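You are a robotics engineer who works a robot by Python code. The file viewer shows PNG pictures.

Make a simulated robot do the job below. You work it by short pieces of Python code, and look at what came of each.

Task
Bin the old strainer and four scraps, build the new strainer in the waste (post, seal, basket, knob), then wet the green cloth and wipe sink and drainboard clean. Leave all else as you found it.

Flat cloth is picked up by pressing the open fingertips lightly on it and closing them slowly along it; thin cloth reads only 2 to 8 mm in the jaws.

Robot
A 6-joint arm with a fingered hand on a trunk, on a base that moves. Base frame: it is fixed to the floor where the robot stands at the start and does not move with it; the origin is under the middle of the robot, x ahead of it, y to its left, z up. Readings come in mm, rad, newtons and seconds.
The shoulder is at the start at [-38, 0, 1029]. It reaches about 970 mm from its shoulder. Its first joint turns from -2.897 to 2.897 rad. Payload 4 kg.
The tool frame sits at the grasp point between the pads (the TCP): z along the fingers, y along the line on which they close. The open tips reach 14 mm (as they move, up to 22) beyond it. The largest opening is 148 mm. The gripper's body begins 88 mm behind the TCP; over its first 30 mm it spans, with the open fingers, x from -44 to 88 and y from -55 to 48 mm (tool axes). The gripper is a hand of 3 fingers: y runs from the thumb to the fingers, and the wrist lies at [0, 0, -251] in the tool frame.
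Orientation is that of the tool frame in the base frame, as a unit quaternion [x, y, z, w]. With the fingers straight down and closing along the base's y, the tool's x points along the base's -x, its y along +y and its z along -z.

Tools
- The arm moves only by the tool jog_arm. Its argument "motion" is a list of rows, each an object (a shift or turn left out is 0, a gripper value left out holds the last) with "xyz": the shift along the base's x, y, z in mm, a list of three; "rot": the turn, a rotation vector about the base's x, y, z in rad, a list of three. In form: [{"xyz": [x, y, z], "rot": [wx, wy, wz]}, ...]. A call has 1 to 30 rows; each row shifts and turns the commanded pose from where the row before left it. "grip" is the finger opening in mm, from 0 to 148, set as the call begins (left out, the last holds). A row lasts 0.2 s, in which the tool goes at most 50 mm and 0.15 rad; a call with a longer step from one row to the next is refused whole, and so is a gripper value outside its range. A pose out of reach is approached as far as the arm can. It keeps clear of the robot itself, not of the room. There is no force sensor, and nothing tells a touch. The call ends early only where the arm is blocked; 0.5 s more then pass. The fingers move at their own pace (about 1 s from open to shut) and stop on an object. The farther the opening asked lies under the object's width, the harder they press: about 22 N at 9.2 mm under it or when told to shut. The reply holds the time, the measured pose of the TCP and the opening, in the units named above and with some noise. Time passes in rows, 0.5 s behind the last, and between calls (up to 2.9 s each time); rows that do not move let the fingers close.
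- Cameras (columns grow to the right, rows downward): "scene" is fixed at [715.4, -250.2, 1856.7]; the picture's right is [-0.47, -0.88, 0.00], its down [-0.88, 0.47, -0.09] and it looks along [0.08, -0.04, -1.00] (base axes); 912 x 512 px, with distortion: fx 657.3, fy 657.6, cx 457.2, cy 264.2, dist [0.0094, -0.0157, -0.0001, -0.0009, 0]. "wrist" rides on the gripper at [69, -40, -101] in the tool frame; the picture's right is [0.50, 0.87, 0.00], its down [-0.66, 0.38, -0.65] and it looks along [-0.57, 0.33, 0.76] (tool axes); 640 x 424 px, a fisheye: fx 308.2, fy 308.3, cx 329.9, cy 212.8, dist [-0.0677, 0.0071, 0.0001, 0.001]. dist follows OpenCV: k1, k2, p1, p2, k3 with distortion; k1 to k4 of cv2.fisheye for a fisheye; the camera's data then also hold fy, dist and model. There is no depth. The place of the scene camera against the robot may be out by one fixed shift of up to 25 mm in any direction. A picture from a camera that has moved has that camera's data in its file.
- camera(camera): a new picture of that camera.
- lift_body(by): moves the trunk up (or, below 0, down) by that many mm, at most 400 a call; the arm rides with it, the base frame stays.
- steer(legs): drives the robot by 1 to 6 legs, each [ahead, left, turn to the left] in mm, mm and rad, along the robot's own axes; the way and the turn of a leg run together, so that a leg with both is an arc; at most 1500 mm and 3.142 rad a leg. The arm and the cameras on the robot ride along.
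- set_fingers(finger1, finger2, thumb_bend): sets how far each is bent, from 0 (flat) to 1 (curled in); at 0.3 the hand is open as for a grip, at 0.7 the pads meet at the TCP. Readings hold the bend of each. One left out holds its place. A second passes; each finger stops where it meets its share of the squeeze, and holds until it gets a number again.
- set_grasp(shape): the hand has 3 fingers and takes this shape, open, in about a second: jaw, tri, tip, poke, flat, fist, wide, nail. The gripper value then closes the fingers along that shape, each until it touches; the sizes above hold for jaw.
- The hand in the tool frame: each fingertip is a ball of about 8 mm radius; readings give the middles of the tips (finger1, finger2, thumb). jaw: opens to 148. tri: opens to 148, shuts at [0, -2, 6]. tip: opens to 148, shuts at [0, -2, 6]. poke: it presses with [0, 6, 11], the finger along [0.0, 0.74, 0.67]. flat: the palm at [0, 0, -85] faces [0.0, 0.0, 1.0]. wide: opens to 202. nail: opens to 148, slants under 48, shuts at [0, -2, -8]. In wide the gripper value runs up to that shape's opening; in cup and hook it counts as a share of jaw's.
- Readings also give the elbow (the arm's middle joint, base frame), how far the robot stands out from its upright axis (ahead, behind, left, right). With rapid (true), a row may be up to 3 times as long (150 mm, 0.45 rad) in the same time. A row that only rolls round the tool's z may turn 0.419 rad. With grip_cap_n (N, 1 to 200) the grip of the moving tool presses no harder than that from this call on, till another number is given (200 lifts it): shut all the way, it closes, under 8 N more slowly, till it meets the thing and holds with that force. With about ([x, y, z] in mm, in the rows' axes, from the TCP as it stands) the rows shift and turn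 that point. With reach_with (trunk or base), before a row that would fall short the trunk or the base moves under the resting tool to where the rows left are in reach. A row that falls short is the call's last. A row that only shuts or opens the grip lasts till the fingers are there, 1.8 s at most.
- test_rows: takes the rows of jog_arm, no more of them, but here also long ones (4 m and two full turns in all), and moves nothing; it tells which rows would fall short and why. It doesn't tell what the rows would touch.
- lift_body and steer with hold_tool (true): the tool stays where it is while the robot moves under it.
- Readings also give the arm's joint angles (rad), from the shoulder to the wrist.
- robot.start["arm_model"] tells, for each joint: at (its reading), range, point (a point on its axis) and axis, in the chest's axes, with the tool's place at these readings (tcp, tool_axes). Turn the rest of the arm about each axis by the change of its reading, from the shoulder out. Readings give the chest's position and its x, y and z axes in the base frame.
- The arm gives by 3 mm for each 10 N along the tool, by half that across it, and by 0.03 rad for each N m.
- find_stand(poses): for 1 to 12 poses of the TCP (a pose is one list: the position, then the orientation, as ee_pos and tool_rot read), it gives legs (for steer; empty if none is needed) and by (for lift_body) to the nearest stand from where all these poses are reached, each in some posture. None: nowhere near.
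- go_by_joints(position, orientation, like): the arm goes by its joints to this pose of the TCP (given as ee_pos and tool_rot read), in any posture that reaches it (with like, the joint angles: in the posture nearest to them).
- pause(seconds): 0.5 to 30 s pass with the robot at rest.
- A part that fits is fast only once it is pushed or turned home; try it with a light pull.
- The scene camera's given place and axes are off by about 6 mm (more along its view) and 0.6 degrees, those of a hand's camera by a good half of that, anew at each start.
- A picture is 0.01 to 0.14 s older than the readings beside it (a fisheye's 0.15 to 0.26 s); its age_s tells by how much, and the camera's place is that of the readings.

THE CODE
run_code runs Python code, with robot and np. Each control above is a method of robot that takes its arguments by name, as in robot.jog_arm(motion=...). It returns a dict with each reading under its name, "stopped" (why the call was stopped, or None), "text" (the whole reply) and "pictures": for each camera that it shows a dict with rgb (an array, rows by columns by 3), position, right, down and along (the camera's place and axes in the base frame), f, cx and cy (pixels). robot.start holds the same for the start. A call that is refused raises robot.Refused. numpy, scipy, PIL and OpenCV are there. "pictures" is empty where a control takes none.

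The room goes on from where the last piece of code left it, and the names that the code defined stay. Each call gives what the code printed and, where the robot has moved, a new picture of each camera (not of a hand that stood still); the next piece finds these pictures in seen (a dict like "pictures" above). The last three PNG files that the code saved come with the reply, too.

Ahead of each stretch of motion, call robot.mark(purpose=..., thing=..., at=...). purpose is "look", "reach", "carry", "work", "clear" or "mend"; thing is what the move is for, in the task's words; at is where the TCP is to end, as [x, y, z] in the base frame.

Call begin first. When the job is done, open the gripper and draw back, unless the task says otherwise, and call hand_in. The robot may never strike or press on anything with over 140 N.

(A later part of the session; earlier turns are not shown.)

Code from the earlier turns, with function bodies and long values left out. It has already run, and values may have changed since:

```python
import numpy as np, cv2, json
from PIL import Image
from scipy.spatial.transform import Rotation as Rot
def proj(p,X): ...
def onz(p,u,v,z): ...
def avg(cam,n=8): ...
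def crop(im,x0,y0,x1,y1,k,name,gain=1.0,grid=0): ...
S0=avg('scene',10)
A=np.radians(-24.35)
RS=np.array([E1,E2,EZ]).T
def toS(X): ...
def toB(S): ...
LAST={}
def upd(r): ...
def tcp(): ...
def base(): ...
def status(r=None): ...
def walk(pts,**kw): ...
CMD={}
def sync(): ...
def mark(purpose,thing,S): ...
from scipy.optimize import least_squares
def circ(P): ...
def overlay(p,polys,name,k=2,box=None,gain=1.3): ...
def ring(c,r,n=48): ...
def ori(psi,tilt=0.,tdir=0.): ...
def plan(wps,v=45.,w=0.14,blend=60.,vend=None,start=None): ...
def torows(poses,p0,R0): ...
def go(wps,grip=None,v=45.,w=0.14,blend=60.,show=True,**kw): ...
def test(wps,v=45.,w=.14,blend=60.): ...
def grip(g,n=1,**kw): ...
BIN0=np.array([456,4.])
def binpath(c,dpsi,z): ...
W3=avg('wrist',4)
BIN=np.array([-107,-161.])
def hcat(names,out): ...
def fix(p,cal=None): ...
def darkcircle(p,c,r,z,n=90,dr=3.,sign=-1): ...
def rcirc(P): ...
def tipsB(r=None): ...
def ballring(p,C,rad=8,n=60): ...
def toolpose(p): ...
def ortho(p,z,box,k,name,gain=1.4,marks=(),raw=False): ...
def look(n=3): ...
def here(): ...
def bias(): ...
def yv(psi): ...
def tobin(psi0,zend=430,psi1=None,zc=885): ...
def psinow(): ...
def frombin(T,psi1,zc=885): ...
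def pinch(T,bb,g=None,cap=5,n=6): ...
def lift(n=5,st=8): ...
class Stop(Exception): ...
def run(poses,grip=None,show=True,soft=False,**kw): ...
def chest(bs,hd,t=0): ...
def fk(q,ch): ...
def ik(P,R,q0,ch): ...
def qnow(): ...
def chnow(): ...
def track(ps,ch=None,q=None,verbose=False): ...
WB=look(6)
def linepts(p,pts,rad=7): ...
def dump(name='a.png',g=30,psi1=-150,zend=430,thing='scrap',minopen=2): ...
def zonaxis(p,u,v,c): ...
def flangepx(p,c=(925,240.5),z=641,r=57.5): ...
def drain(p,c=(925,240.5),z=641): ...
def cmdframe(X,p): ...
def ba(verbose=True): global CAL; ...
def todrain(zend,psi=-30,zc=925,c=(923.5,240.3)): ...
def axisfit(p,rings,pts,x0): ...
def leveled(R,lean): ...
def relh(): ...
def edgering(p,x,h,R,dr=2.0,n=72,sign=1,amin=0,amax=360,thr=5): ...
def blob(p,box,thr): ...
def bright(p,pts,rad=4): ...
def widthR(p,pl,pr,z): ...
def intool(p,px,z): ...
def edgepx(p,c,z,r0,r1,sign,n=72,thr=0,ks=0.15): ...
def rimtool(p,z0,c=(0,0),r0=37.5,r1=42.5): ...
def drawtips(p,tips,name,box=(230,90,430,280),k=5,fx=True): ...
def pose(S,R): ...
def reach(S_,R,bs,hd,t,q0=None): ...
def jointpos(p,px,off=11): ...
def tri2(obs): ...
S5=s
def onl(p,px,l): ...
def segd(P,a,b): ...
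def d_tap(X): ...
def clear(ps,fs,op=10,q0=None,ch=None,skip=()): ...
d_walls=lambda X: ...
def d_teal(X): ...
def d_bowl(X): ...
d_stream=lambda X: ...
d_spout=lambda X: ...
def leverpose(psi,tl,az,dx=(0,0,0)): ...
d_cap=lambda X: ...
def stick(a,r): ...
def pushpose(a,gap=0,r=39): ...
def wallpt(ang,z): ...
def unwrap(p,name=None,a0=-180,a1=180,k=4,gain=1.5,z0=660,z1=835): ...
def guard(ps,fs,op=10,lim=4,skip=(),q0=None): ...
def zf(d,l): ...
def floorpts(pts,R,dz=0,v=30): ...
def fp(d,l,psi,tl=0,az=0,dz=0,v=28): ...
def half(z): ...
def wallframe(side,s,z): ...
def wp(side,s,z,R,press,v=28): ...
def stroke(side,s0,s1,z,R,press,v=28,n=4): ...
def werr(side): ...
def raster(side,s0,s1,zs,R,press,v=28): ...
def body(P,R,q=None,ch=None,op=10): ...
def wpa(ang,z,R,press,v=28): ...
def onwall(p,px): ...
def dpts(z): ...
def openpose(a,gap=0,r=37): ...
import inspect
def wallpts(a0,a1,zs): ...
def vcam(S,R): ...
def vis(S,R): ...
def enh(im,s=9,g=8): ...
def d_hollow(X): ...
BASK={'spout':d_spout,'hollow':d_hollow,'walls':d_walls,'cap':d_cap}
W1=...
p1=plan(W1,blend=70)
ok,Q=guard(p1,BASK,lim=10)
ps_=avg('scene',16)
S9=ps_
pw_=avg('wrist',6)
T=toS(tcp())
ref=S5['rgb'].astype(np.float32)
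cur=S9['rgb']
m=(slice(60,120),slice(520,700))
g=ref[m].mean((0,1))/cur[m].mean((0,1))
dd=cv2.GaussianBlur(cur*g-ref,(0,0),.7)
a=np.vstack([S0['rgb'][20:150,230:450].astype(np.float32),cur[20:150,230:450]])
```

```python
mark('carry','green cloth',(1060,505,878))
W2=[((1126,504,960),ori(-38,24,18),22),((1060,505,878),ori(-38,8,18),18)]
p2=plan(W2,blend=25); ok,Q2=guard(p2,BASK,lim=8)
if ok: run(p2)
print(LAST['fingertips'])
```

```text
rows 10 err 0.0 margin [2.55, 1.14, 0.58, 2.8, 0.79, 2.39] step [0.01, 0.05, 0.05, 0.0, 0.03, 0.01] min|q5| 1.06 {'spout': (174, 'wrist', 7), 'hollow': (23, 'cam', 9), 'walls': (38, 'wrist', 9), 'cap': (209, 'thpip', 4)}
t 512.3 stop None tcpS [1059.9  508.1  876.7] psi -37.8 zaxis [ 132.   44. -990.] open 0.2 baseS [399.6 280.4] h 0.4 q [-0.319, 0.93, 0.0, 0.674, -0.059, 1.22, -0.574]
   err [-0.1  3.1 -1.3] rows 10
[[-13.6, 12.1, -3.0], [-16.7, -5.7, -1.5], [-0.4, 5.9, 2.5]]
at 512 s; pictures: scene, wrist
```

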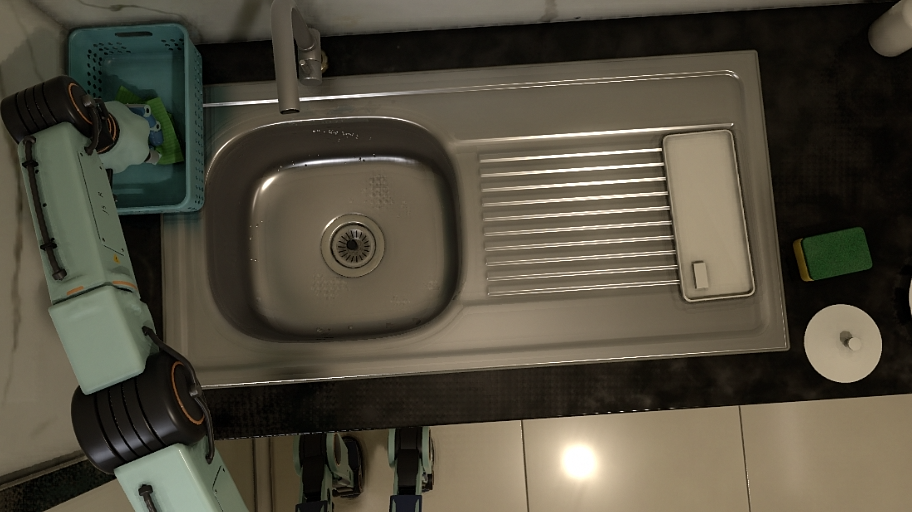

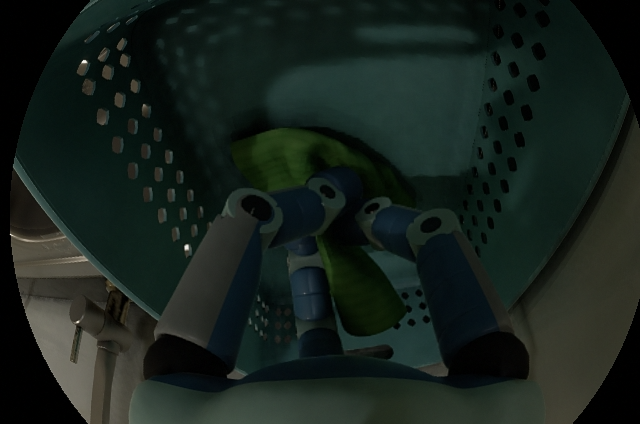

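```python
p3=plan([((1058,505,915),ori(-38,9,18),16),((1045,502,985),ori(-38,13,18),35)],blend=20); ok,Q3=guard([(CMD['p'],CMD['R'])]+p3,BASK,op=70,lim=6)
if ok:
    mark('clear','green cloth',(1045,502,985))
    grip(70,2)
    run(p3)
```

```text
rows 7 err 0.0 margin [2.53, 1.14, 0.64, 2.8, 0.76, 2.42] step [0.0, 0.07, 0.06, 0.0, 0.02, 0.0] min|q5| 1.22 {'spout': (174, 'wrist', 0), 'hollow': (15, 'thpip', 0), 'walls': (31, 'f1pip', 0), 'cap': (215, 'palm', 0)}
open 35.2 [[14.6, 8.3, 3.5], [-17.5, 10.1, 3.2], [0.0, -23.8, 3.5]] [0.67, 0.65, 0.59] None
t 516.1 stop None tcpS [1045.   504.   983.3] psi -37.5 zaxis [ 215.   70. -974.] open 70.0 baseS [399.6 280.4] h 0.4 q [-0.332, 0.709, 0.0, 0.815, -0.068, 1.215, -0.564]
   err [-0.   2.  -1.7] rows 6
at 516 s; pictures: scene, wrist
```

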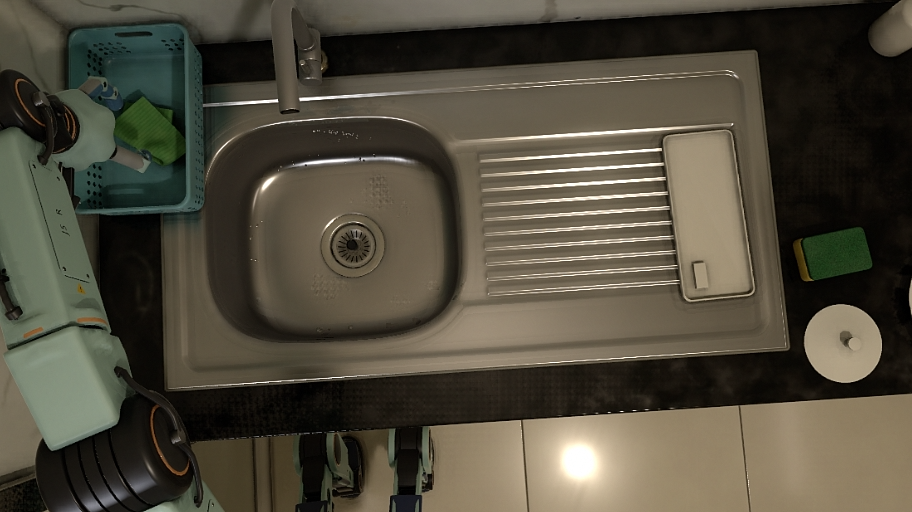

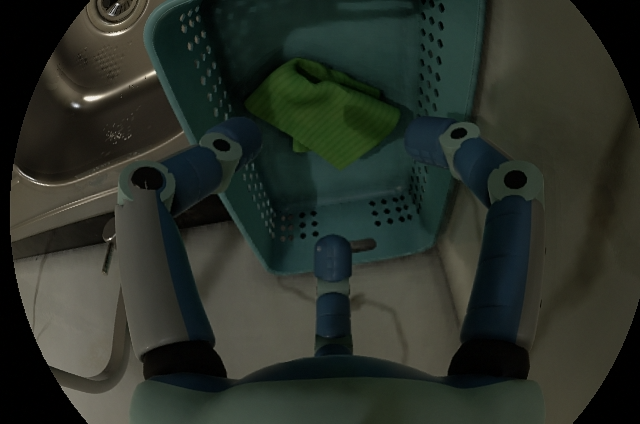

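```python
ps_=avg('scene',4)
def green(p,box):
    x0,y0,x1,y1=box; im=p['rgb'][y0:y1,x0:x1].astype(float); m=(im[...,1]>im[...,2]*1.5)&(im[...,1]>im[...,0]*1.2)&(im[...,1]>25); v,u=np.nonzero(m); return u.mean()+x0,v.mean()+y0,m.sum()
for P_ in (S0,ps_):
    u,v,n=green(P_,(90,50,200,200)); print(u,v,n,toS(onz(fix(P_),u,v,845)))
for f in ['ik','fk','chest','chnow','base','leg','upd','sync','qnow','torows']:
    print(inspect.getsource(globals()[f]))
print(LAST['text'])
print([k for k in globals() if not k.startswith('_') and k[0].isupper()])
```

```text
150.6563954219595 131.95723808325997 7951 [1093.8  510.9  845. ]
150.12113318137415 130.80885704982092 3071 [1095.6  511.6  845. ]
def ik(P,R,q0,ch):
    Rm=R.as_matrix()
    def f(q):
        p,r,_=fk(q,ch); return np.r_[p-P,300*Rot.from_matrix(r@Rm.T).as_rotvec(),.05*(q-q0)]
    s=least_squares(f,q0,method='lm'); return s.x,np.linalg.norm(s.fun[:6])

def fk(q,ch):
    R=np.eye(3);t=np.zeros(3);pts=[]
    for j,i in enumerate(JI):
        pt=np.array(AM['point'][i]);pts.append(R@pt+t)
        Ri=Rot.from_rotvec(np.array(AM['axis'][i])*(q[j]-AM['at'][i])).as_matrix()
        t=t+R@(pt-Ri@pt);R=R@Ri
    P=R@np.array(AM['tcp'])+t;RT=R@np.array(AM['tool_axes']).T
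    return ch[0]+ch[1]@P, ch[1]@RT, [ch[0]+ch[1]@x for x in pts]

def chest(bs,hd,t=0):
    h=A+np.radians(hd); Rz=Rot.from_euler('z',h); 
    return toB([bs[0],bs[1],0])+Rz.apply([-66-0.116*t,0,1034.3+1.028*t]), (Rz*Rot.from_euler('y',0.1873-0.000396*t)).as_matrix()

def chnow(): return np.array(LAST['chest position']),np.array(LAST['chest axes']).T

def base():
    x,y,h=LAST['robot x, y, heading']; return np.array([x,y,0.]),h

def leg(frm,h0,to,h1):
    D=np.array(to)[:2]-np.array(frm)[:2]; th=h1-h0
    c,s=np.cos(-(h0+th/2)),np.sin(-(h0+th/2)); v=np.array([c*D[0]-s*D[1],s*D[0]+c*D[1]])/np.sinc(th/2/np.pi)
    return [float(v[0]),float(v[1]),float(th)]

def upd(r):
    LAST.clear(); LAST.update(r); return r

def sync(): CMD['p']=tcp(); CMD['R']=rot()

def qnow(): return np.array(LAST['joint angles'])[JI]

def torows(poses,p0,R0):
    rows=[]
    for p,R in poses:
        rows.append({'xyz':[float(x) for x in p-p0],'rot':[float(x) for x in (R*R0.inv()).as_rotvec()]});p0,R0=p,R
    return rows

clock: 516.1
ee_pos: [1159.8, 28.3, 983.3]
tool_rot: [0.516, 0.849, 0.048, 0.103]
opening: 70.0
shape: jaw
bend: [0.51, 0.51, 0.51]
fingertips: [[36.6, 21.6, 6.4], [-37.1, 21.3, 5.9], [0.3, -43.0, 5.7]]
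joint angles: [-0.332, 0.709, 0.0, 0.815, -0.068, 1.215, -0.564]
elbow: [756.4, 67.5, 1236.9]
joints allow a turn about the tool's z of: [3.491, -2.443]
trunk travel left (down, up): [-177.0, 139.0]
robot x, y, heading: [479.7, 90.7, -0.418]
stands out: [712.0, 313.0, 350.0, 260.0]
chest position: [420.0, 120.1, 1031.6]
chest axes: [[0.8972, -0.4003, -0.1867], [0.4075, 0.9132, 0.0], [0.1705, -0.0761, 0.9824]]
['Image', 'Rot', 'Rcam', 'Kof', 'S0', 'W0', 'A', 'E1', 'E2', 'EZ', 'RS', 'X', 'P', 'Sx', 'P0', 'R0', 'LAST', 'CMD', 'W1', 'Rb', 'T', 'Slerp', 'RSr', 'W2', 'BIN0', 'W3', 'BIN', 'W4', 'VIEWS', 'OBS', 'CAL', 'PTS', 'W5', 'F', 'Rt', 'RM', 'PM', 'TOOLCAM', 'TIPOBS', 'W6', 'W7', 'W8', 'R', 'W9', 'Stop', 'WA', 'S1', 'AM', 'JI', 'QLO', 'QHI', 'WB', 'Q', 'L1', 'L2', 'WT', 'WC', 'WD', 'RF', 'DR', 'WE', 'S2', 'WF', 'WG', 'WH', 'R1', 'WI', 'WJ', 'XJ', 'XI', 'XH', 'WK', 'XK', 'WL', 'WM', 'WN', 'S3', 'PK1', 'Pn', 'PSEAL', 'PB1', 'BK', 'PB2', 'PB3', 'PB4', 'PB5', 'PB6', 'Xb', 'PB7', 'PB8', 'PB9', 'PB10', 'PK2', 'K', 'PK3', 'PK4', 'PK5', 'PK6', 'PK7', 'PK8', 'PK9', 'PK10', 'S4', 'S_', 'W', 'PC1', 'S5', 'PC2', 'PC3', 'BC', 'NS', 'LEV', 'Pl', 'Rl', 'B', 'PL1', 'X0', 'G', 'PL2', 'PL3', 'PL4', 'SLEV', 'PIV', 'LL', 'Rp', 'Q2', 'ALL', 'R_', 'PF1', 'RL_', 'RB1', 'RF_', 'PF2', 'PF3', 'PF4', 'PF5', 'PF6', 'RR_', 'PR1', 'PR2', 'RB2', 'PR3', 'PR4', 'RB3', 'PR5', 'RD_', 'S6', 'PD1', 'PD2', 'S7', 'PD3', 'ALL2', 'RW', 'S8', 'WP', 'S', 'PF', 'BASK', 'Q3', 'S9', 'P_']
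at 516 s; pictures: none, as the robot has not moved
```

```python
print(BIN0,BIN)
ch2=chest((142,289),3,-130); print(toS(ch2[0]), toS(fk(qnow(),ch2)[2][0]))
path=[((-107,-161),-60),((10,-200),-48),((170,-190),-32),((330,-115),-14),((456,4),0)]
wps=[binpath(c,d,241) for c,d in path]
st=(toB(wps[0][0]),wps[0][1])
pb=plan(wps[1:],v=30,blend=80,start=st)
for q0 in ([2.2,1.2,1.0,0,0.8,-1.8],[2.2,0.9,1.0,0,0.8,-1.8]):
    q,e=ik(*st,np.array(q0),ch2); print(np.round(q,2),e)
Q,e,m=track(pb,ch=ch2,q=q,verbose=True); print(np.round(Q,2))
for nm in ('W2','W3','W4','W5','W6','WA','WB'):
    v=globals()[nm]
    if isinstance(v,dict) and 'rgb' in v: print(nm,toS(v['position']))
```

```text
[456.   4.] [-107. -161.]
[ 91.1 286.3 900.7] [ 80.7 285.8 730.8]
[ 2.1  1.9  1.1  0.6  0.4 -2.2] 3.474094420006094e-05
[ 2.1  1.9  1.1  3.7 -0.4 -5.3] 0.0002237583743906309
rows 22 err 0.0 margin [0.77, 0.22, 1.07, -1.79, 1.65, -3.0] maxstep [0.06, 0.02, 0.02, 0.06, 0.01, 0.05] end [0.84, 1.48, 1.49, 4.64, -0.18, -5.98]
[[ 2.1  1.8  1.1  3.8 -0.4 -5.3]
 [ 2.   1.8  1.1  3.8 -0.3 -5.3]
 [ 2.   1.8  1.1  3.8 -0.3 -5.4]
 [ 1.9  1.8  1.2  3.9 -0.3 -5.4]
 [ 1.9  1.8  1.2  3.9 -0.3 -5.4]
 [ 1.8  1.8  1.2  3.9 -0.3 -5.4]
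 [ 1.7  1.7  1.2  4.  -0.3 -5.5]
 [ 1.7  1.7  1.2  4.  -0.3 -5.5]
 [ 1.6  1.7  1.3  4.1 -0.3 -5.5]
 [ 1.5  1.7  1.3  4.1 -0.3 -5.6]
 [ 1.5  1.7  1.3  4.2 -0.3 -5.6]
 [ 1.4  1.6  1.3  4.2 -0.3 -5.7]
 [ 1.4  1.6  1.4  4.3 -0.3 -5.7]
 [ 1.3  1.6  1.4  4.3 -0.2 -5.8]
 [ 1.2  1.6  1.4  4.4 -0.2 -5.8]
 [ 1.2  1.6  1.4  4.4 -0.2 -5.8]
 [ 1.1  1.5  1.4  4.5 -0.2 -5.9]
 [ 1.1  1.5  1.5  4.5 -0.2 -5.9]
 [ 1.   1.5  1.5  4.6 -0.2 -6. ]
 [ 0.9  1.5  1.5  4.6 -0.2 -6. ]
 [ 0.9  1.5  1.5  4.7 -0.2 -6. ]
 [ 0.8  1.5  1.5  4.6 -0.2 -6. ]]
W3 [-174.9  -59.5  550. ]
W4 [ 705.3  170.4 1006. ]
W5 [869.6 245.1 831.3]
W6 [856.2 383.9 784.5]
WA [ 343.8 -110.2  719.3]
WB [ 230.5 -208.2  175.5]
at 516 s; pictures: none, as the robot has not moved
```

```python
def d_counter(X):
    X=np.atleast_2d(X); a=617-X[:,0]; b=X[:,2]-836
    return np.where((a>0)&(b>0),np.hypot(a,b),np.maximum(a,b))
ROOM={'spout':d_spout,'teal':d_teal,'walls':d_walls,'counter':d_counter}
def after(Sp,frm,h0,to,h1):
    "S point that, riding with the base from frm to to, ends at Sp"
    r=Rot.from_euler('z',np.radians(h0-h1)).apply(np.array(Sp)-[to[0],to[1],0]); return r+[frm[0],frm[1],0]
b_,h_=base(); b_=toS(b_); h_=np.degrees(h_-A)
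E=after((-190,-110,520),b_,h_,(142,289),3); print(E)
W=[((915,400,1020),ori(-45,8,10),45),((790,60,1000),ori(-62,0,0),50),((500,-190,900),ori(-85,0,0),50),((230,-200,690),ori(-105,0,0),50),(E,ori(-118+h_-3),45)]
pa=plan(W,blend=170); ok,Q=guard(pa,ROOM,op=80,lim=25); print(ok); print(np.round(Q[::3],2))
t=robot.test_rows(motion=torows(pa[1::2]+[pa[-1]],CMD['p'],CMD['R'])); print(t['text'][:600])
crop(W3['rgb'],0,0,640,424,2,'a.png',gain=1.4)
```

```text
[  49.9 -103.1  520. ]
rows 33 err 0.0 margin [0.69, 0.66, 0.65, 2.3, 0.83, 0.83] step [0.11, 0.13, 0.2, 0.03, 0.06, 0.08] min|q5| 0.30 {'spout': (92, 'f2pip', 5), 'teal': (40, 'thtip', 0), 'walls': (48, 'f1pip', 0), 'counter': (69, 'f2tip', 17)}
True
[[-0.3  0.6  0.9 -0.1  1.2 -0.6]
 [-0.2  0.3  1.4 -0.1  1.1 -0.6]
 [ 0.   0.1  1.7  0.   1.1 -0.7]
 [ 0.4  0.1  1.8  0.1  1.1 -0.9]
 [ 0.7  0.1  1.8  0.1  1.  -1.2]
 [ 1.   0.2  1.9  0.2  0.9 -1.4]
 [ 1.3  0.3  1.9  0.2  0.8 -1.6]
 [ 1.5  0.6  1.9  0.3  0.7 -1.7]
 [ 1.7  0.8  1.9  0.4  0.5 -1.9]
 [ 1.9  1.   1.8  0.5  0.4 -2. ]
 [ 2.1  1.3  1.7  0.6  0.3 -2.1]]
every row is in reach
fingertips at the last pose, as now bent (base frame): [[45.0, -110.0, 513.0], [-15.0, -152.0, 513.0], [-22.0, -79.0, 513.0]]
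at 516 s; pictures: scene, wrist, a.png
```

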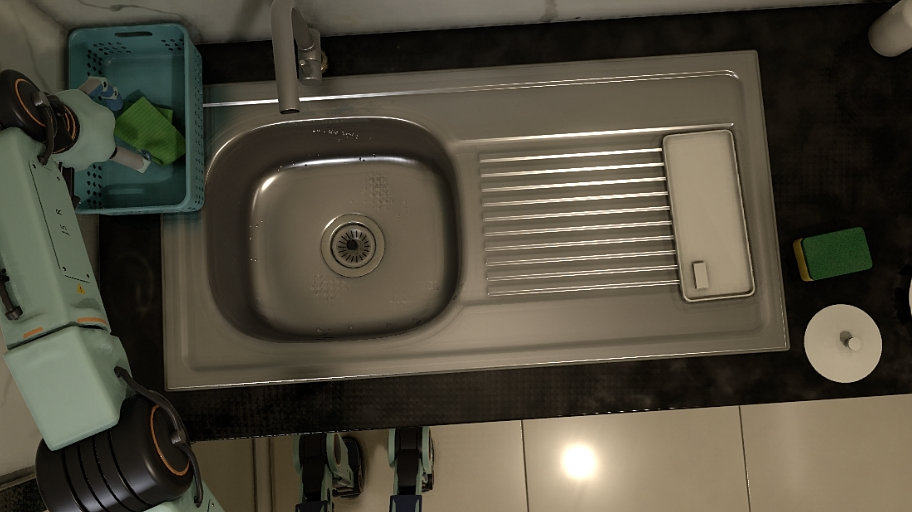

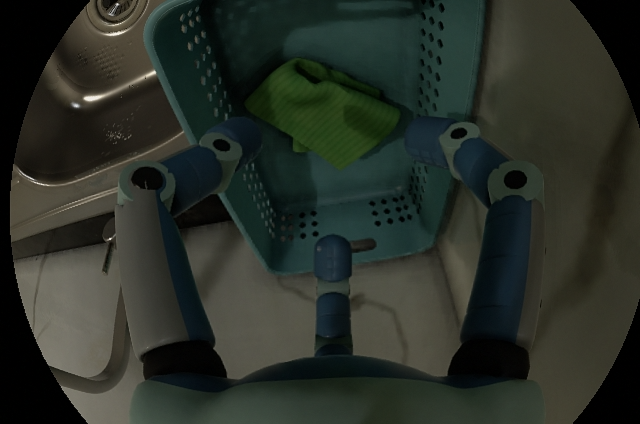

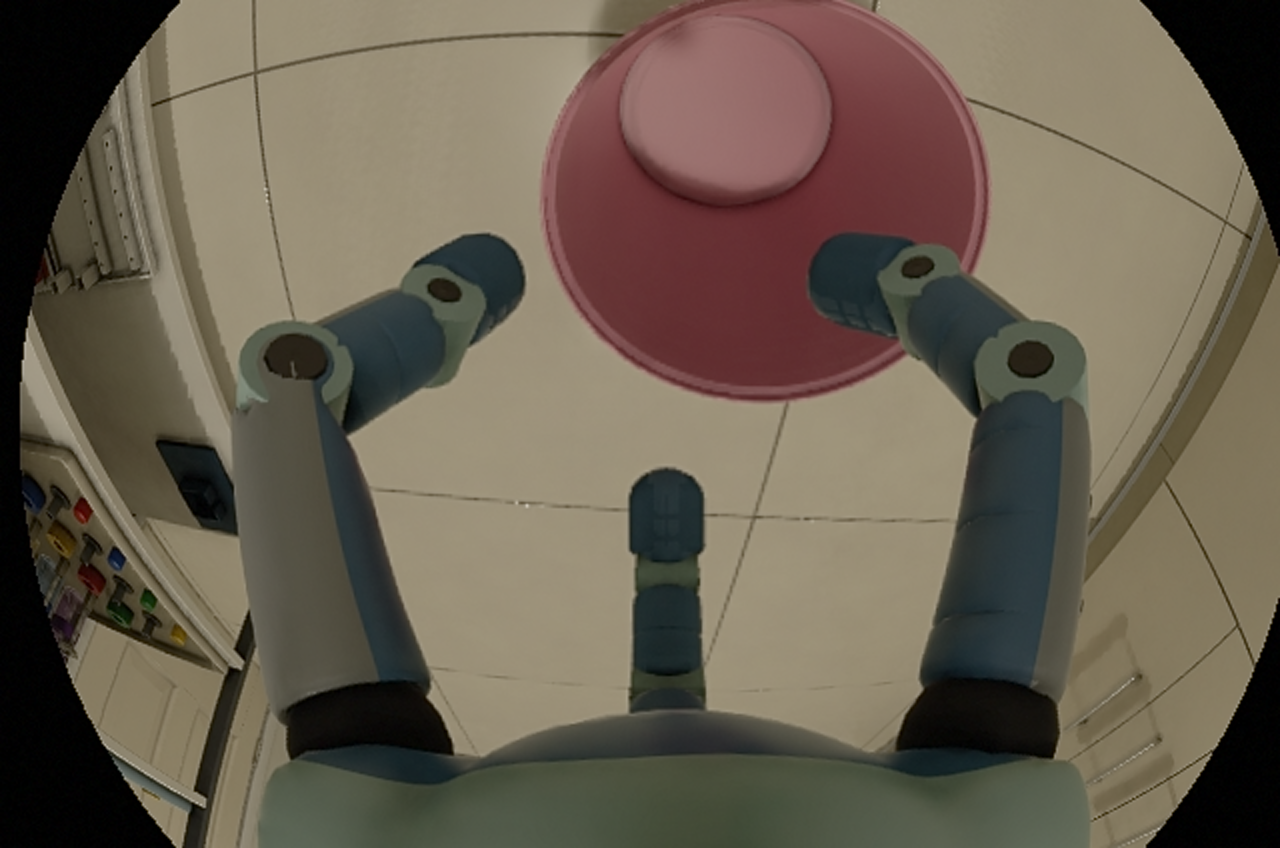

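```python
E=after((-160,-112,560),b_,h_,(142,289),3); print(E)
W=[((905,385,1022),ori(-45,8,10),49),((750,60,990),ori(-62,0,0),49.5),((470,-150,890),ori(-85,0,0),49.5),(E,ori(-118+h_-3),49.5)]
pa=plan(W,blend=200); ok,Q=guard(pa,ROOM,op=80,lim=25); print(ok,len(pa))
if ok and len(pa)<=30:
    mark('reach','bin',E)
    run(pa,grip=80)
    print(LAST['stands out'],LAST['trunk travel left (down, up)'])
```

```text
[  79.8 -106.5  560. ]
rows 30 err 0.0 margin [0.74, 0.78, 0.44, 2.21, 0.84, 0.78] step [0.12, 0.14, 0.21, 0.06, 0.07, 0.09] min|q5| 0.28 {'spout': (103, 'f2pip', 5), 'teal': (40, 'thtip', 0), 'walls': (50, 'f1pip', 0), 'counter': (72, 'f2tip', 16)}
True 30
t 522.5 stop None tcpS [  79.3 -105.6  559.5] psi -120.5 zaxis [    0.     6. -1000.] open 79.9 baseS [399.6 280.4] h 0.4 q [2.124, 1.283, 0.0, 1.723, 0.585, 0.286, -2.161]
   err [-0.5  0.9 -0.5] rows 30
[260.0, 396.0, 350.0, 464.0] [-177.0, 139.0]
at 522 s; pictures: scene, wrist
```

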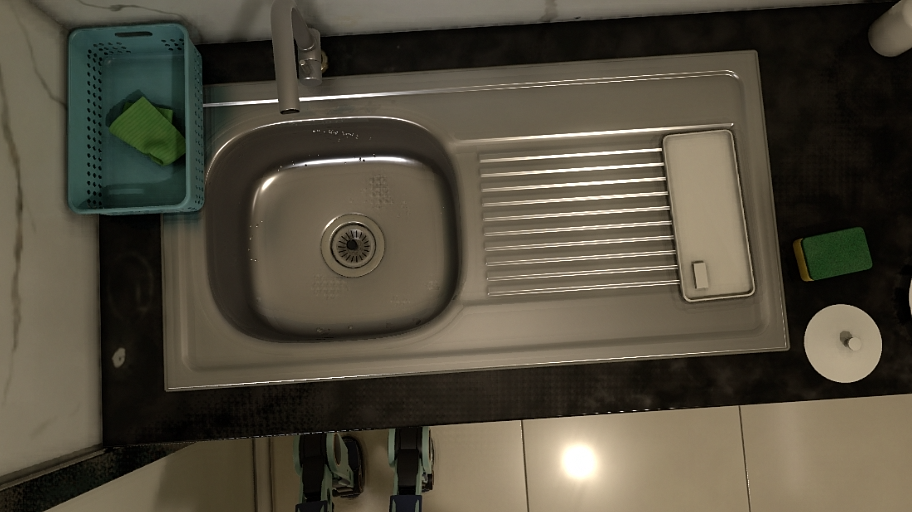

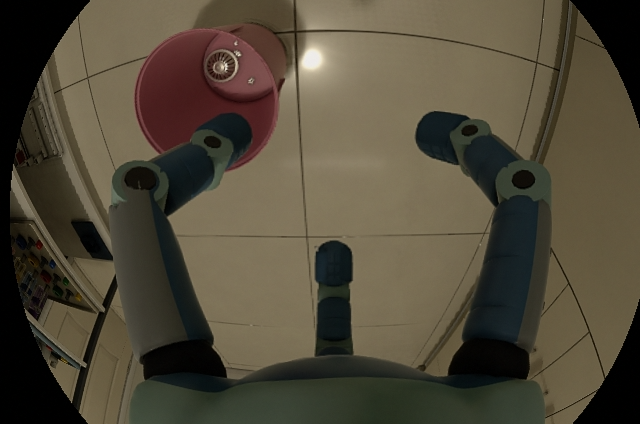

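```python
PBa=avg('wrist',4); SE=avg('scene',8)
mark('reach','bin',(-160,-115,430))
r=walk([(142,283,2.5)])
if not r['stopped']:
    r=upd(robot.lift_body(by=-130)); sync(); status()
PBb=avg('wrist',4)
crop(PBb['rgb'],200,0,560,260,3.5,'a.png',gain=1.3,grid=20)
```

```text
t 524.6 stop None tcpS [-162.3 -111.4  558.1] psi -118.7 zaxis [   -1.     4. -1000.] open 79.9 baseS [148.2 285.4] h 2.1 q [2.122, 1.281, 0.0, 1.724, 0.586, 0.283, -2.161]
t 526.7 stop None tcpS [-162.4 -111.2  430. ] psi -118.7 zaxis [   -1.     4. -1000.] open 79.9 baseS [143.2 286.4] h 2.1 q [2.129, 1.314, 0.0, 1.693, 0.651, 0.33, -2.231]
at 527 s; pictures: scene, wrist, a.png
```

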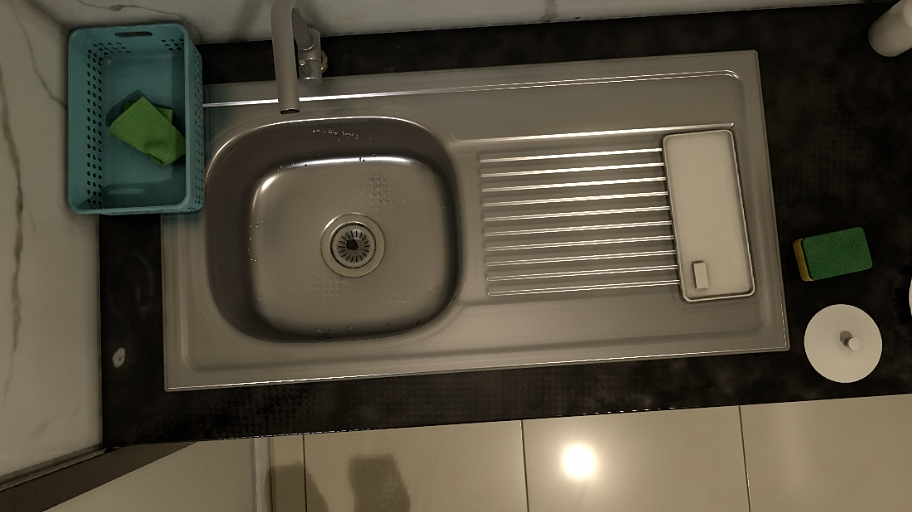

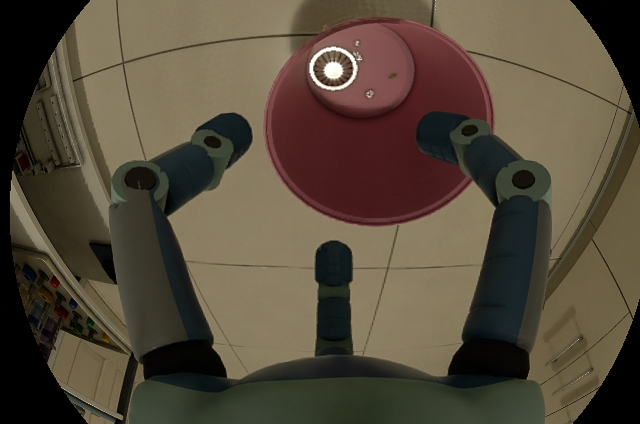

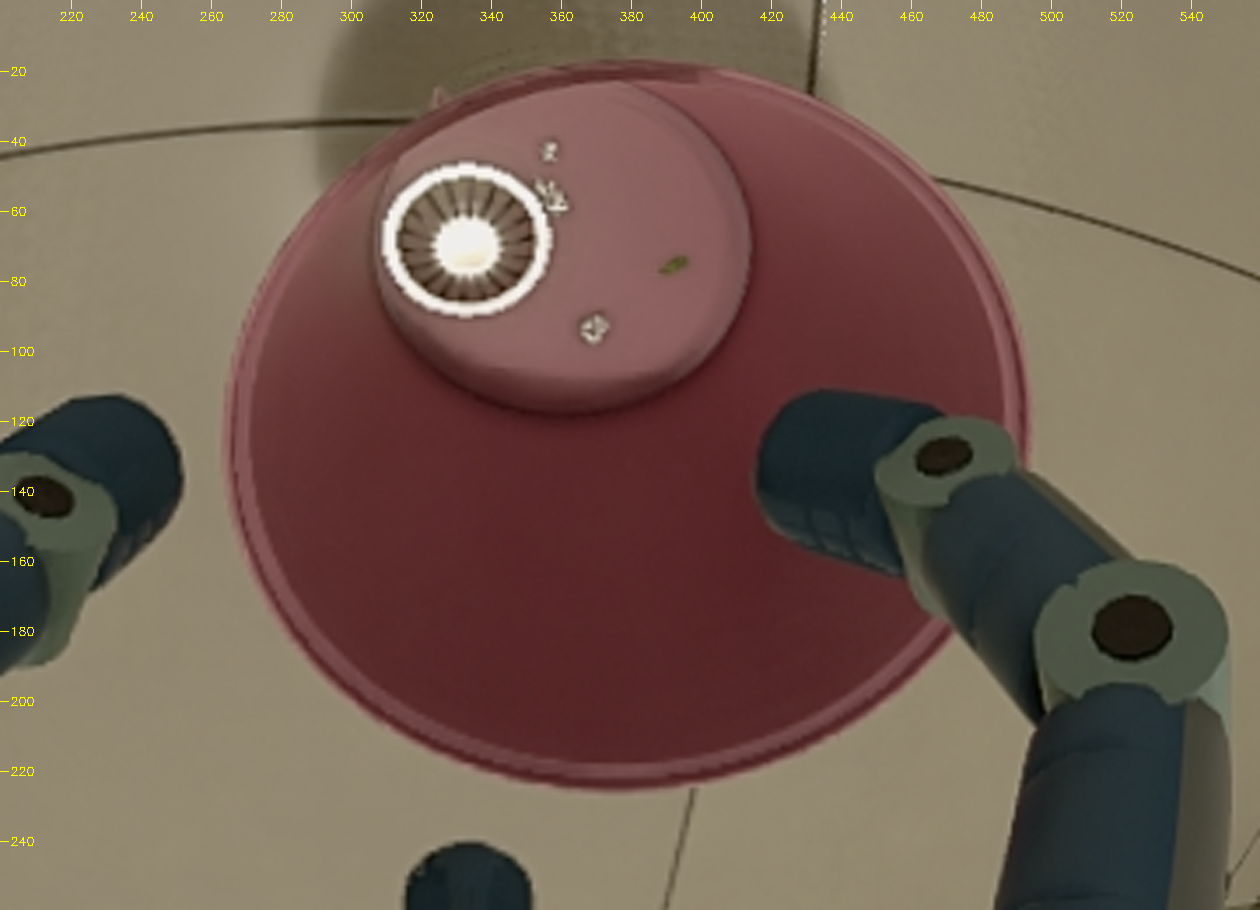

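```python
def rimfit(p,z=267):
    im=p['rgb'].astype(float); m=((im[...,0]>im[...,1]*1.3)&(im[...,0]>40)).astype(np.uint8)
    m=cv2.morphologyEx(m,cv2.MORPH_OPEN,np.ones((3,3),np.uint8))
    c=max(cv2.findContours(m,cv2.RETR_EXTERNAL,cv2.CHAIN_APPROX_NONE)[0],key=cv2.contourArea)[:,0].astype(float)
    F=fix(p); X=np.array([toS(onz(F,u,v,z))[:2] for u,v in c[::3]])
    s=least_squares(lambda x:np.linalg.norm(X-x[:2],axis=1)-x[2],np.r_[X.mean(0),117],loss='cauchy',f_scale=1.0)
    return s.x,(np.abs(s.fun)<2).mean()
for P_ in (PBa,PBb,W3): print(rimfit(P_))
cB=rimfit(PBb)[0][:2]
g0=binpath(cB,-60,232); print(g0[0])
pg=plan([((g0[0][0],g0[0][1],335),g0[1],35),(g0[0],g0[1],20)],blend=30)
Q,e,m=track(pg,verbose=True)
path=[((10,-200),-48),((170,-190),-32),((330,-115),-16),((456,4),-4)]
pb=plan([binpath(c,d,241) for c,d in path],v=30,blend=80,start=pg[-1])
Q2,e,m=track(pb,q=Q[-1],verbose=True); print(np.round(Q2[-6:],2))
print(LAST['stands out'],LAST['trunk travel left (down, up)'])
```

```text
(array([-110.5, -161.5,  118.4]), np.float64(0.49714285714285716))
(array([-107.7, -163.1,  116.8]), np.float64(0.7831325301204819))
(array([-106.8, -164.8,  118.1]), np.float64(0.689795918367347))
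[np.float64(-203.02282434966241), np.float64(-112.39859513890289), 232]
rows 10 err 0.0 margin [0.7, 0.18, 0.91, 2.21, 1.63, 0.75] maxstep [0.01, 0.08, 0.09, 0.02, 0.01, 0.03] end [2.12, 1.88, 1.07, 0.57, 0.38, -2.15]
rows 22 err 0.0 margin [0.77, 0.2, 1.03, 1.13, 1.63, -0.01] maxstep [0.06, 0.02, 0.03, 0.08, 0.01, 0.06] end [0.83, 1.47, 1.54, 1.73, 0.18, -3.0]
[[ 1.1  1.5  1.5  1.5  0.2 -2.8]
 [ 1.   1.5  1.5  1.6  0.2 -2.9]
 [ 1.   1.5  1.5  1.6  0.2 -3. ]
 [ 0.9  1.5  1.5  1.7  0.2 -3. ]
 [ 0.9  1.5  1.5  1.7  0.2 -3. ]
 [ 0.8  1.5  1.5  1.7  0.2 -3. ]]
[260.0, 396.0, 350.0, 464.0] [-47.0, 269.0]
at 527 s; pictures: none, as the robot has not moved
```

```python
def binmarks(p,c,box,k,name,azs):
    im=np.clip(255*(np.maximum(p['rgb'].astype(np.float32),0)/255)**(1/1.5),0,255); x0,y0,x1,y1=box
    im=np.clip(cv2.resize(im[y0:y1,x0:x1],None,fx=k,fy=k,interpolation=cv2.INTER_CUBIC),0,255).astype(np.uint8)
    for a in azs:
        for r,z in ((112,269),(100,0)):
            uv=proj(fix(p),toB([c[0]+r*np.cos(np.radians(a)),c[1]+r*np.sin(np.radians(a)),z]))[0]; X=(int((uv[0]-x0+.5)*k),int((uv[1]-y0+.5)*k))
            cv2.circle(im,X,2,(255,255,0),-1); cv2.putText(im,str(a),X,0,.4,(255,255,0),1)
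    Image.fromarray(im).save(name)
binmarks(PBa,cB,(125,0,310,180),6,'a.png',range(-60,181,20))
binmarks(PBb,cB,(250,0,510,130),5,'b.png',range(0,201,20))
for nm in [k for k in globals() if isinstance(globals()[k],dict) and 'rgb' in globals()[k] and globals()[k].get('model')=='fisheye']:
    s=toS(globals()[nm]['position'])
    if s[0]<600: print(nm,s)
crop(WB['rgb'],0,0,640,424,2,'c.png',gain=1.5)
```

```text
v [ 230.5 -208.2  175.5]
W0 [ 321.8 -239.  1144.6]
W3 [-174.9  -59.5  550. ]
TOOLCAM [  79.1   -8.1 -101.1]
WA [ 343.8 -110.2  719.3]
WB [ 230.5 -208.2  175.5]
P_ [-174.9  -59.5  550. ]
PBa [ 80.3 -26.9 659.4]
PBb [-162.8  -32.6  529.8]
at 527 s; pictures: a.png, b.png, c.png
```

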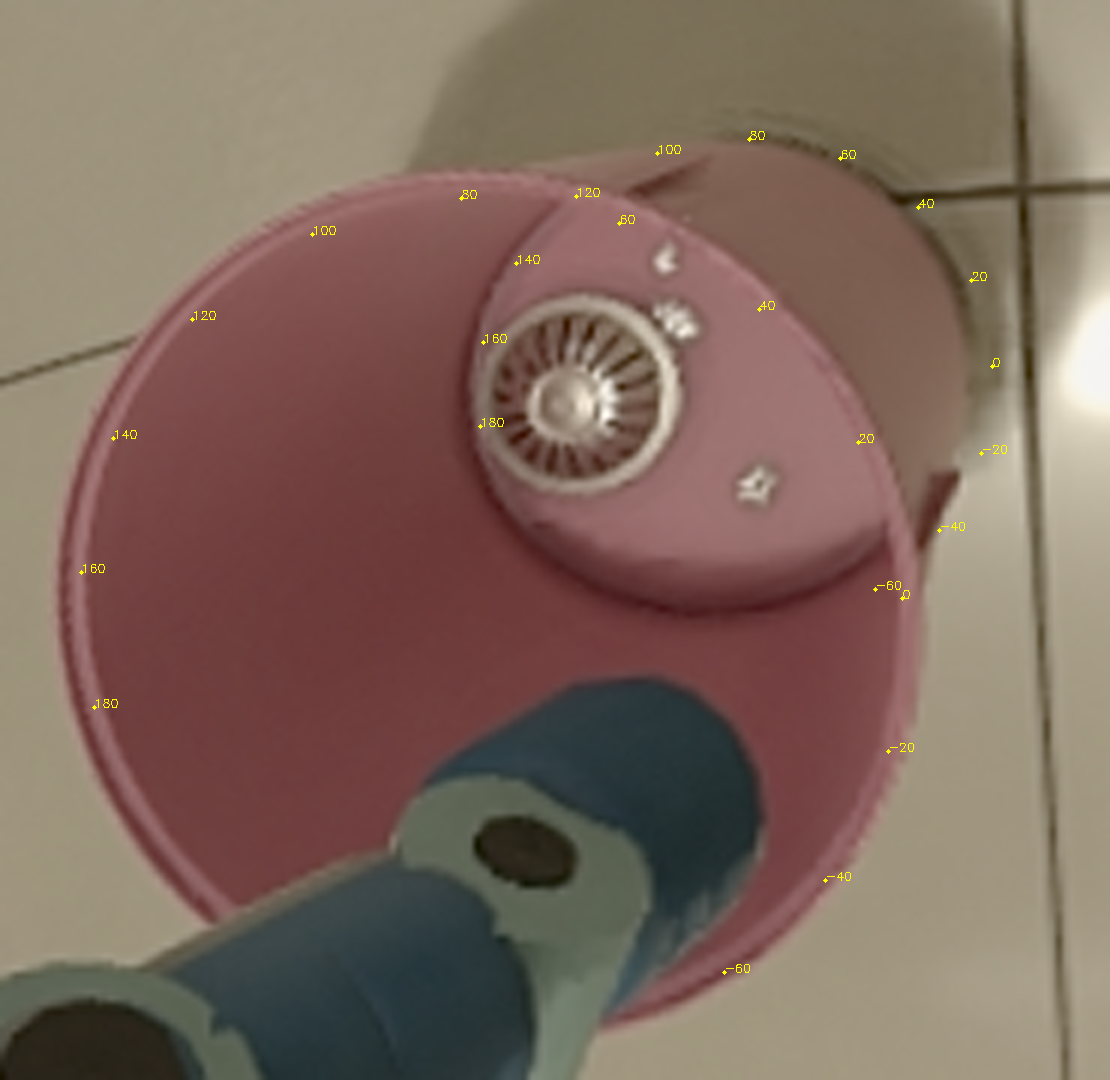

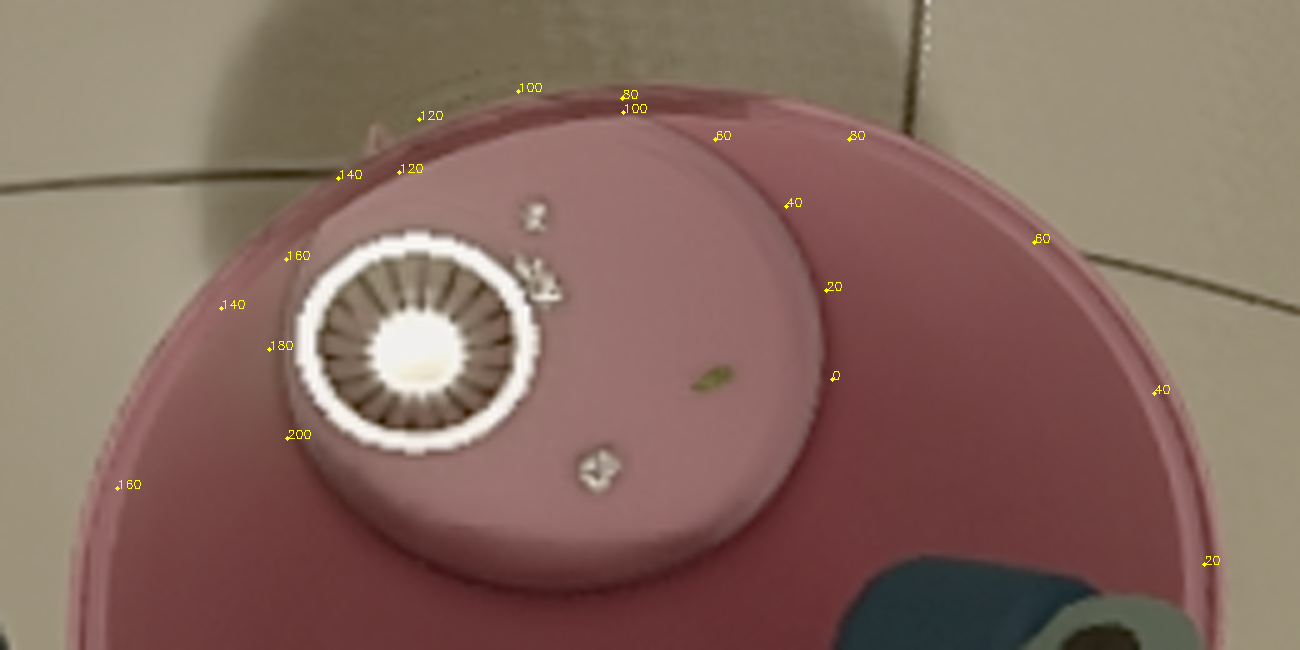

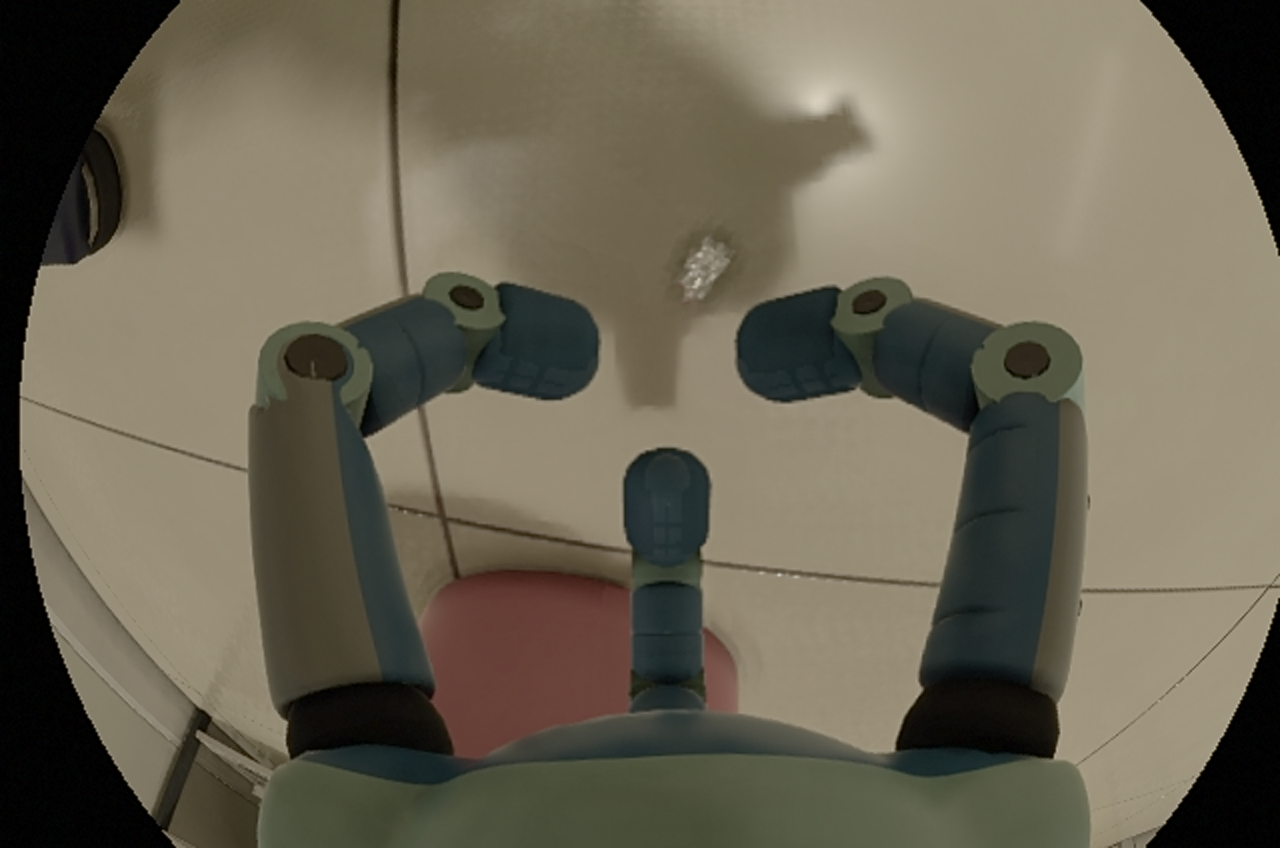

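```python
def bp(c,dpsi,z,az0,r=108):
    a=az0+dpsi+60; return ([c[0]+r*np.cos(np.radians(a)),c[1]+r*np.sin(np.radians(a)),z],ori(a-270))
for az0 in (143,112,103):
    g0=bp(cB,-60,232,az0)
    pg=plan([((g0[0][0],g0[0][1],335),g0[1],35),(g0[0],g0[1],20)],blend=30)
    Q,e,m=track(pg,verbose=True)
    path=[((10,-195),-50),((170,-180),-34),((330,-110),-16),((456,4),0)]
    pb=plan([bp(c,d,241,az0) for c,d in path],v=30,blend=80,start=pg[-1])
    Q2,e,m=track(pb,q=Q[-1],verbose=True); print(az0,'min q6',np.abs(Q2[:,4]).min().round(2),toS(pb[-1][0]))
    t=robot.test_rows(motion=torows(pg[::2]+[pg[-1]]+pb,CMD['p'],CMD['R'])); print(t['text'][:300]); print()
```

```text
rows 10 err 0.0 margin [0.7, 0.21, 0.9, 2.15, 1.68, 0.77] maxstep [0.01, 0.08, 0.07, 0.02, 0.01, 0.03] end [2.12, 1.85, 1.15, 0.67, 0.33, -2.09]
rows 21 err 0.0 margin [0.78, 0.22, 1.0, 0.98, 1.69, -0.06] maxstep [0.07, 0.03, 0.04, 0.08, 0.01, 0.07] end [0.82, 1.47, 1.57, 1.88, 0.18, -3.06]
143 min q6 0.18 [356.6 -38.2 241. ]
every row is in reach
fingertips at the last pose, as now bent (base frame): [[334.0, -141.0, 234.0], [332.0, -224.0, 234.0], [261.0, -181.0, 234.0]]

rows 12 err 0.0 margin [0.73, 0.27, 0.87, 1.59, 1.69, 0.8] maxstep [0.01, 0.05, 0.06, 0.12, 0.03, 0.04] end [2.06, 1.79, 1.38, 1.22, 0.22, -2.06]
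rows 19 err 0.0 margin [0.84, 0.28, 0.85, 0.4, 1.73, -0.02] maxstep [0.07, 0.02, 0.03, 0.1, 0.01, 0.08] end [0.73, 1.45, 1.71, 2.46, 0.25, -3.02]
112 min q6 0.22 [349.1  19.  241. ]
every row is in reach
fingertips at the last pose, as now bent (base frame): [[368.0, -105.0, 234.0], [324.0, -175.0, 234.0], [285.0, -102.0, 234.0]]

rows 13 err 0.0 margin [0.73, 0.28, 0.84, 1.39, 1.69, 0.8] maxstep [0.01, 0.05, 0.06, 0.14, 0.03, 0.06] end [2.03, 1.78, 1.43, 1.41, 0.22, -2.07]
rows 19 err 0.0 margin [0.87, 0.29, 0.83, 0.32, 1.72, 0.09] maxstep [0.08, 0.02, 0.03, 0.1, 0.01, 0.07] end [0.7, 1.45, 1.74, 2.54, 0.27, -2.91]
103 min q6 0.22 [352.7  35.6 241. ]
every row is in reach
fingertips at the last pose, as now bent (base frame): [[381.0, -98.0, 234.0], [327.0, -161.0, 234.0], [300.0, -82.0, 234.0]]
at 527 s; pictures: scene, wrist
```

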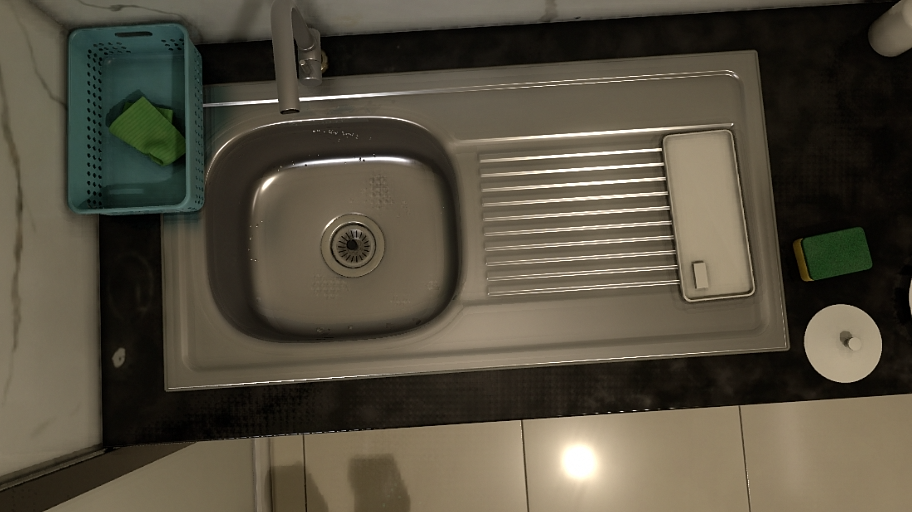

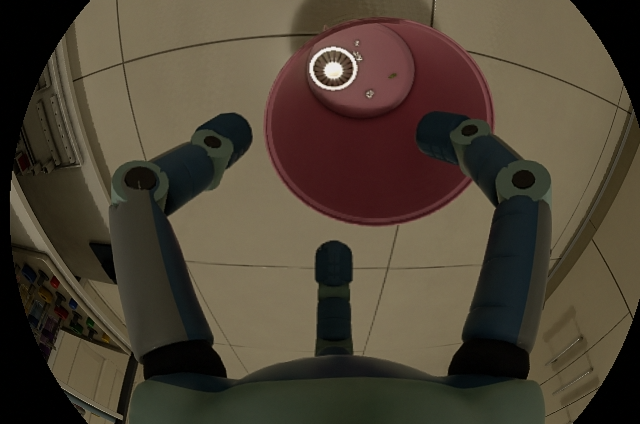

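```python
def bp(c,dpsi,z,az0=149,r=108):
    a=az0+dpsi+60; return ([c[0]+r*np.cos(np.radians(a)),c[1]+r*np.sin(np.radians(a)),z],ori(a-270,7,a-85))
g0=bp(cB,-60,232); zt=RS.T@g0[1].apply([0,0,1]); up=np.array(g0[0])-zt*95; print(g0[0],up)
pg=plan([(up,g0[1],35),(g0[0],g0[1],20)],blend=30)
Q,e,m=track(pg,verbose=True)
path=[((10,-195),-50),((170,-180),-34),((330,-110),-16),((456,4),0)]
pb=plan([bp(c,d,241) for c,d in path],v=30,blend=80,start=pg[-1])
Q2,e2,m2=track(pb,q=Q[-1],verbose=True); print('min q6',np.abs(Q2[:,4]).min().round(2),toS(pb[-1][0]))
if min(m.min(),m2.min())>0.12 and max(e,e2)<1:
    mark('reach','bin',g0[0])
    run(pg,grip=80)
```

```text
[np.float64(-200.23855279672642), np.float64(-107.47741182949324), 232] [-205.3 -117.9  326.3]
rows 9 err 0.0 margin [0.71, 0.14, 0.89, 2.28, 1.43, 0.83] maxstep [0.01, 0.11, 0.16, 0.1, 0.07, 0.11] end [2.12, 1.92, 0.92, 0.36, 0.58, -1.88]
rows 21 err 0.0 margin [0.78, 0.16, 0.92, 2.02, 1.45, 0.83] maxstep [0.06, 0.03, 0.05, 0.04, 0.02, 0.03] end [0.84, 1.49, 1.42, 0.81, 0.27, -2.11]
min q6 0.27 [361.5 -48.4 241. ]
t 529.1 stop None tcpS [-200.4 -107.9  231.2] psi -120.6 zaxis [  53.  112. -992.] open 79.9 baseS [143.3 286.5] h 2.1 q [2.11, 1.929, 0.0, 0.915, 0.356, 0.576, -1.876]
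   err [-0.2 -0.5 -0.8] rows 9
at 529 s; pictures: scene, wrist
```

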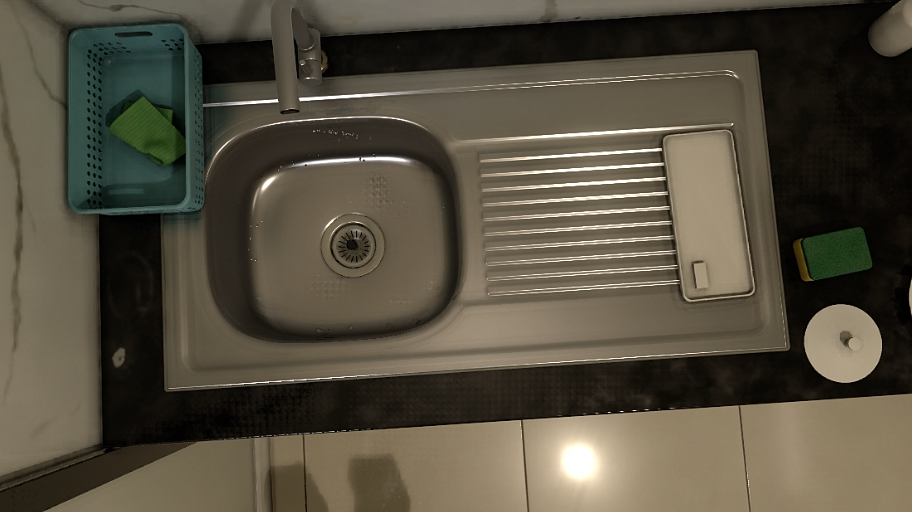

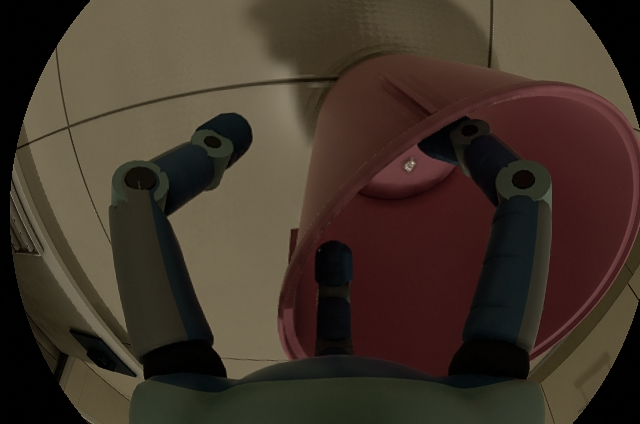

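```python
mark('reach','bin',g0[0])
r=grip(0,5,grip_cap_n=200)
```

```text
open 2.1 [[5.5, 3.3, 4.7], [-4.6, 4.4, 6.1], [-0.3, -10.0, 5.7]] [0.71, 0.71, 0.68] None
at 533 s; pictures: scene, wrist
```

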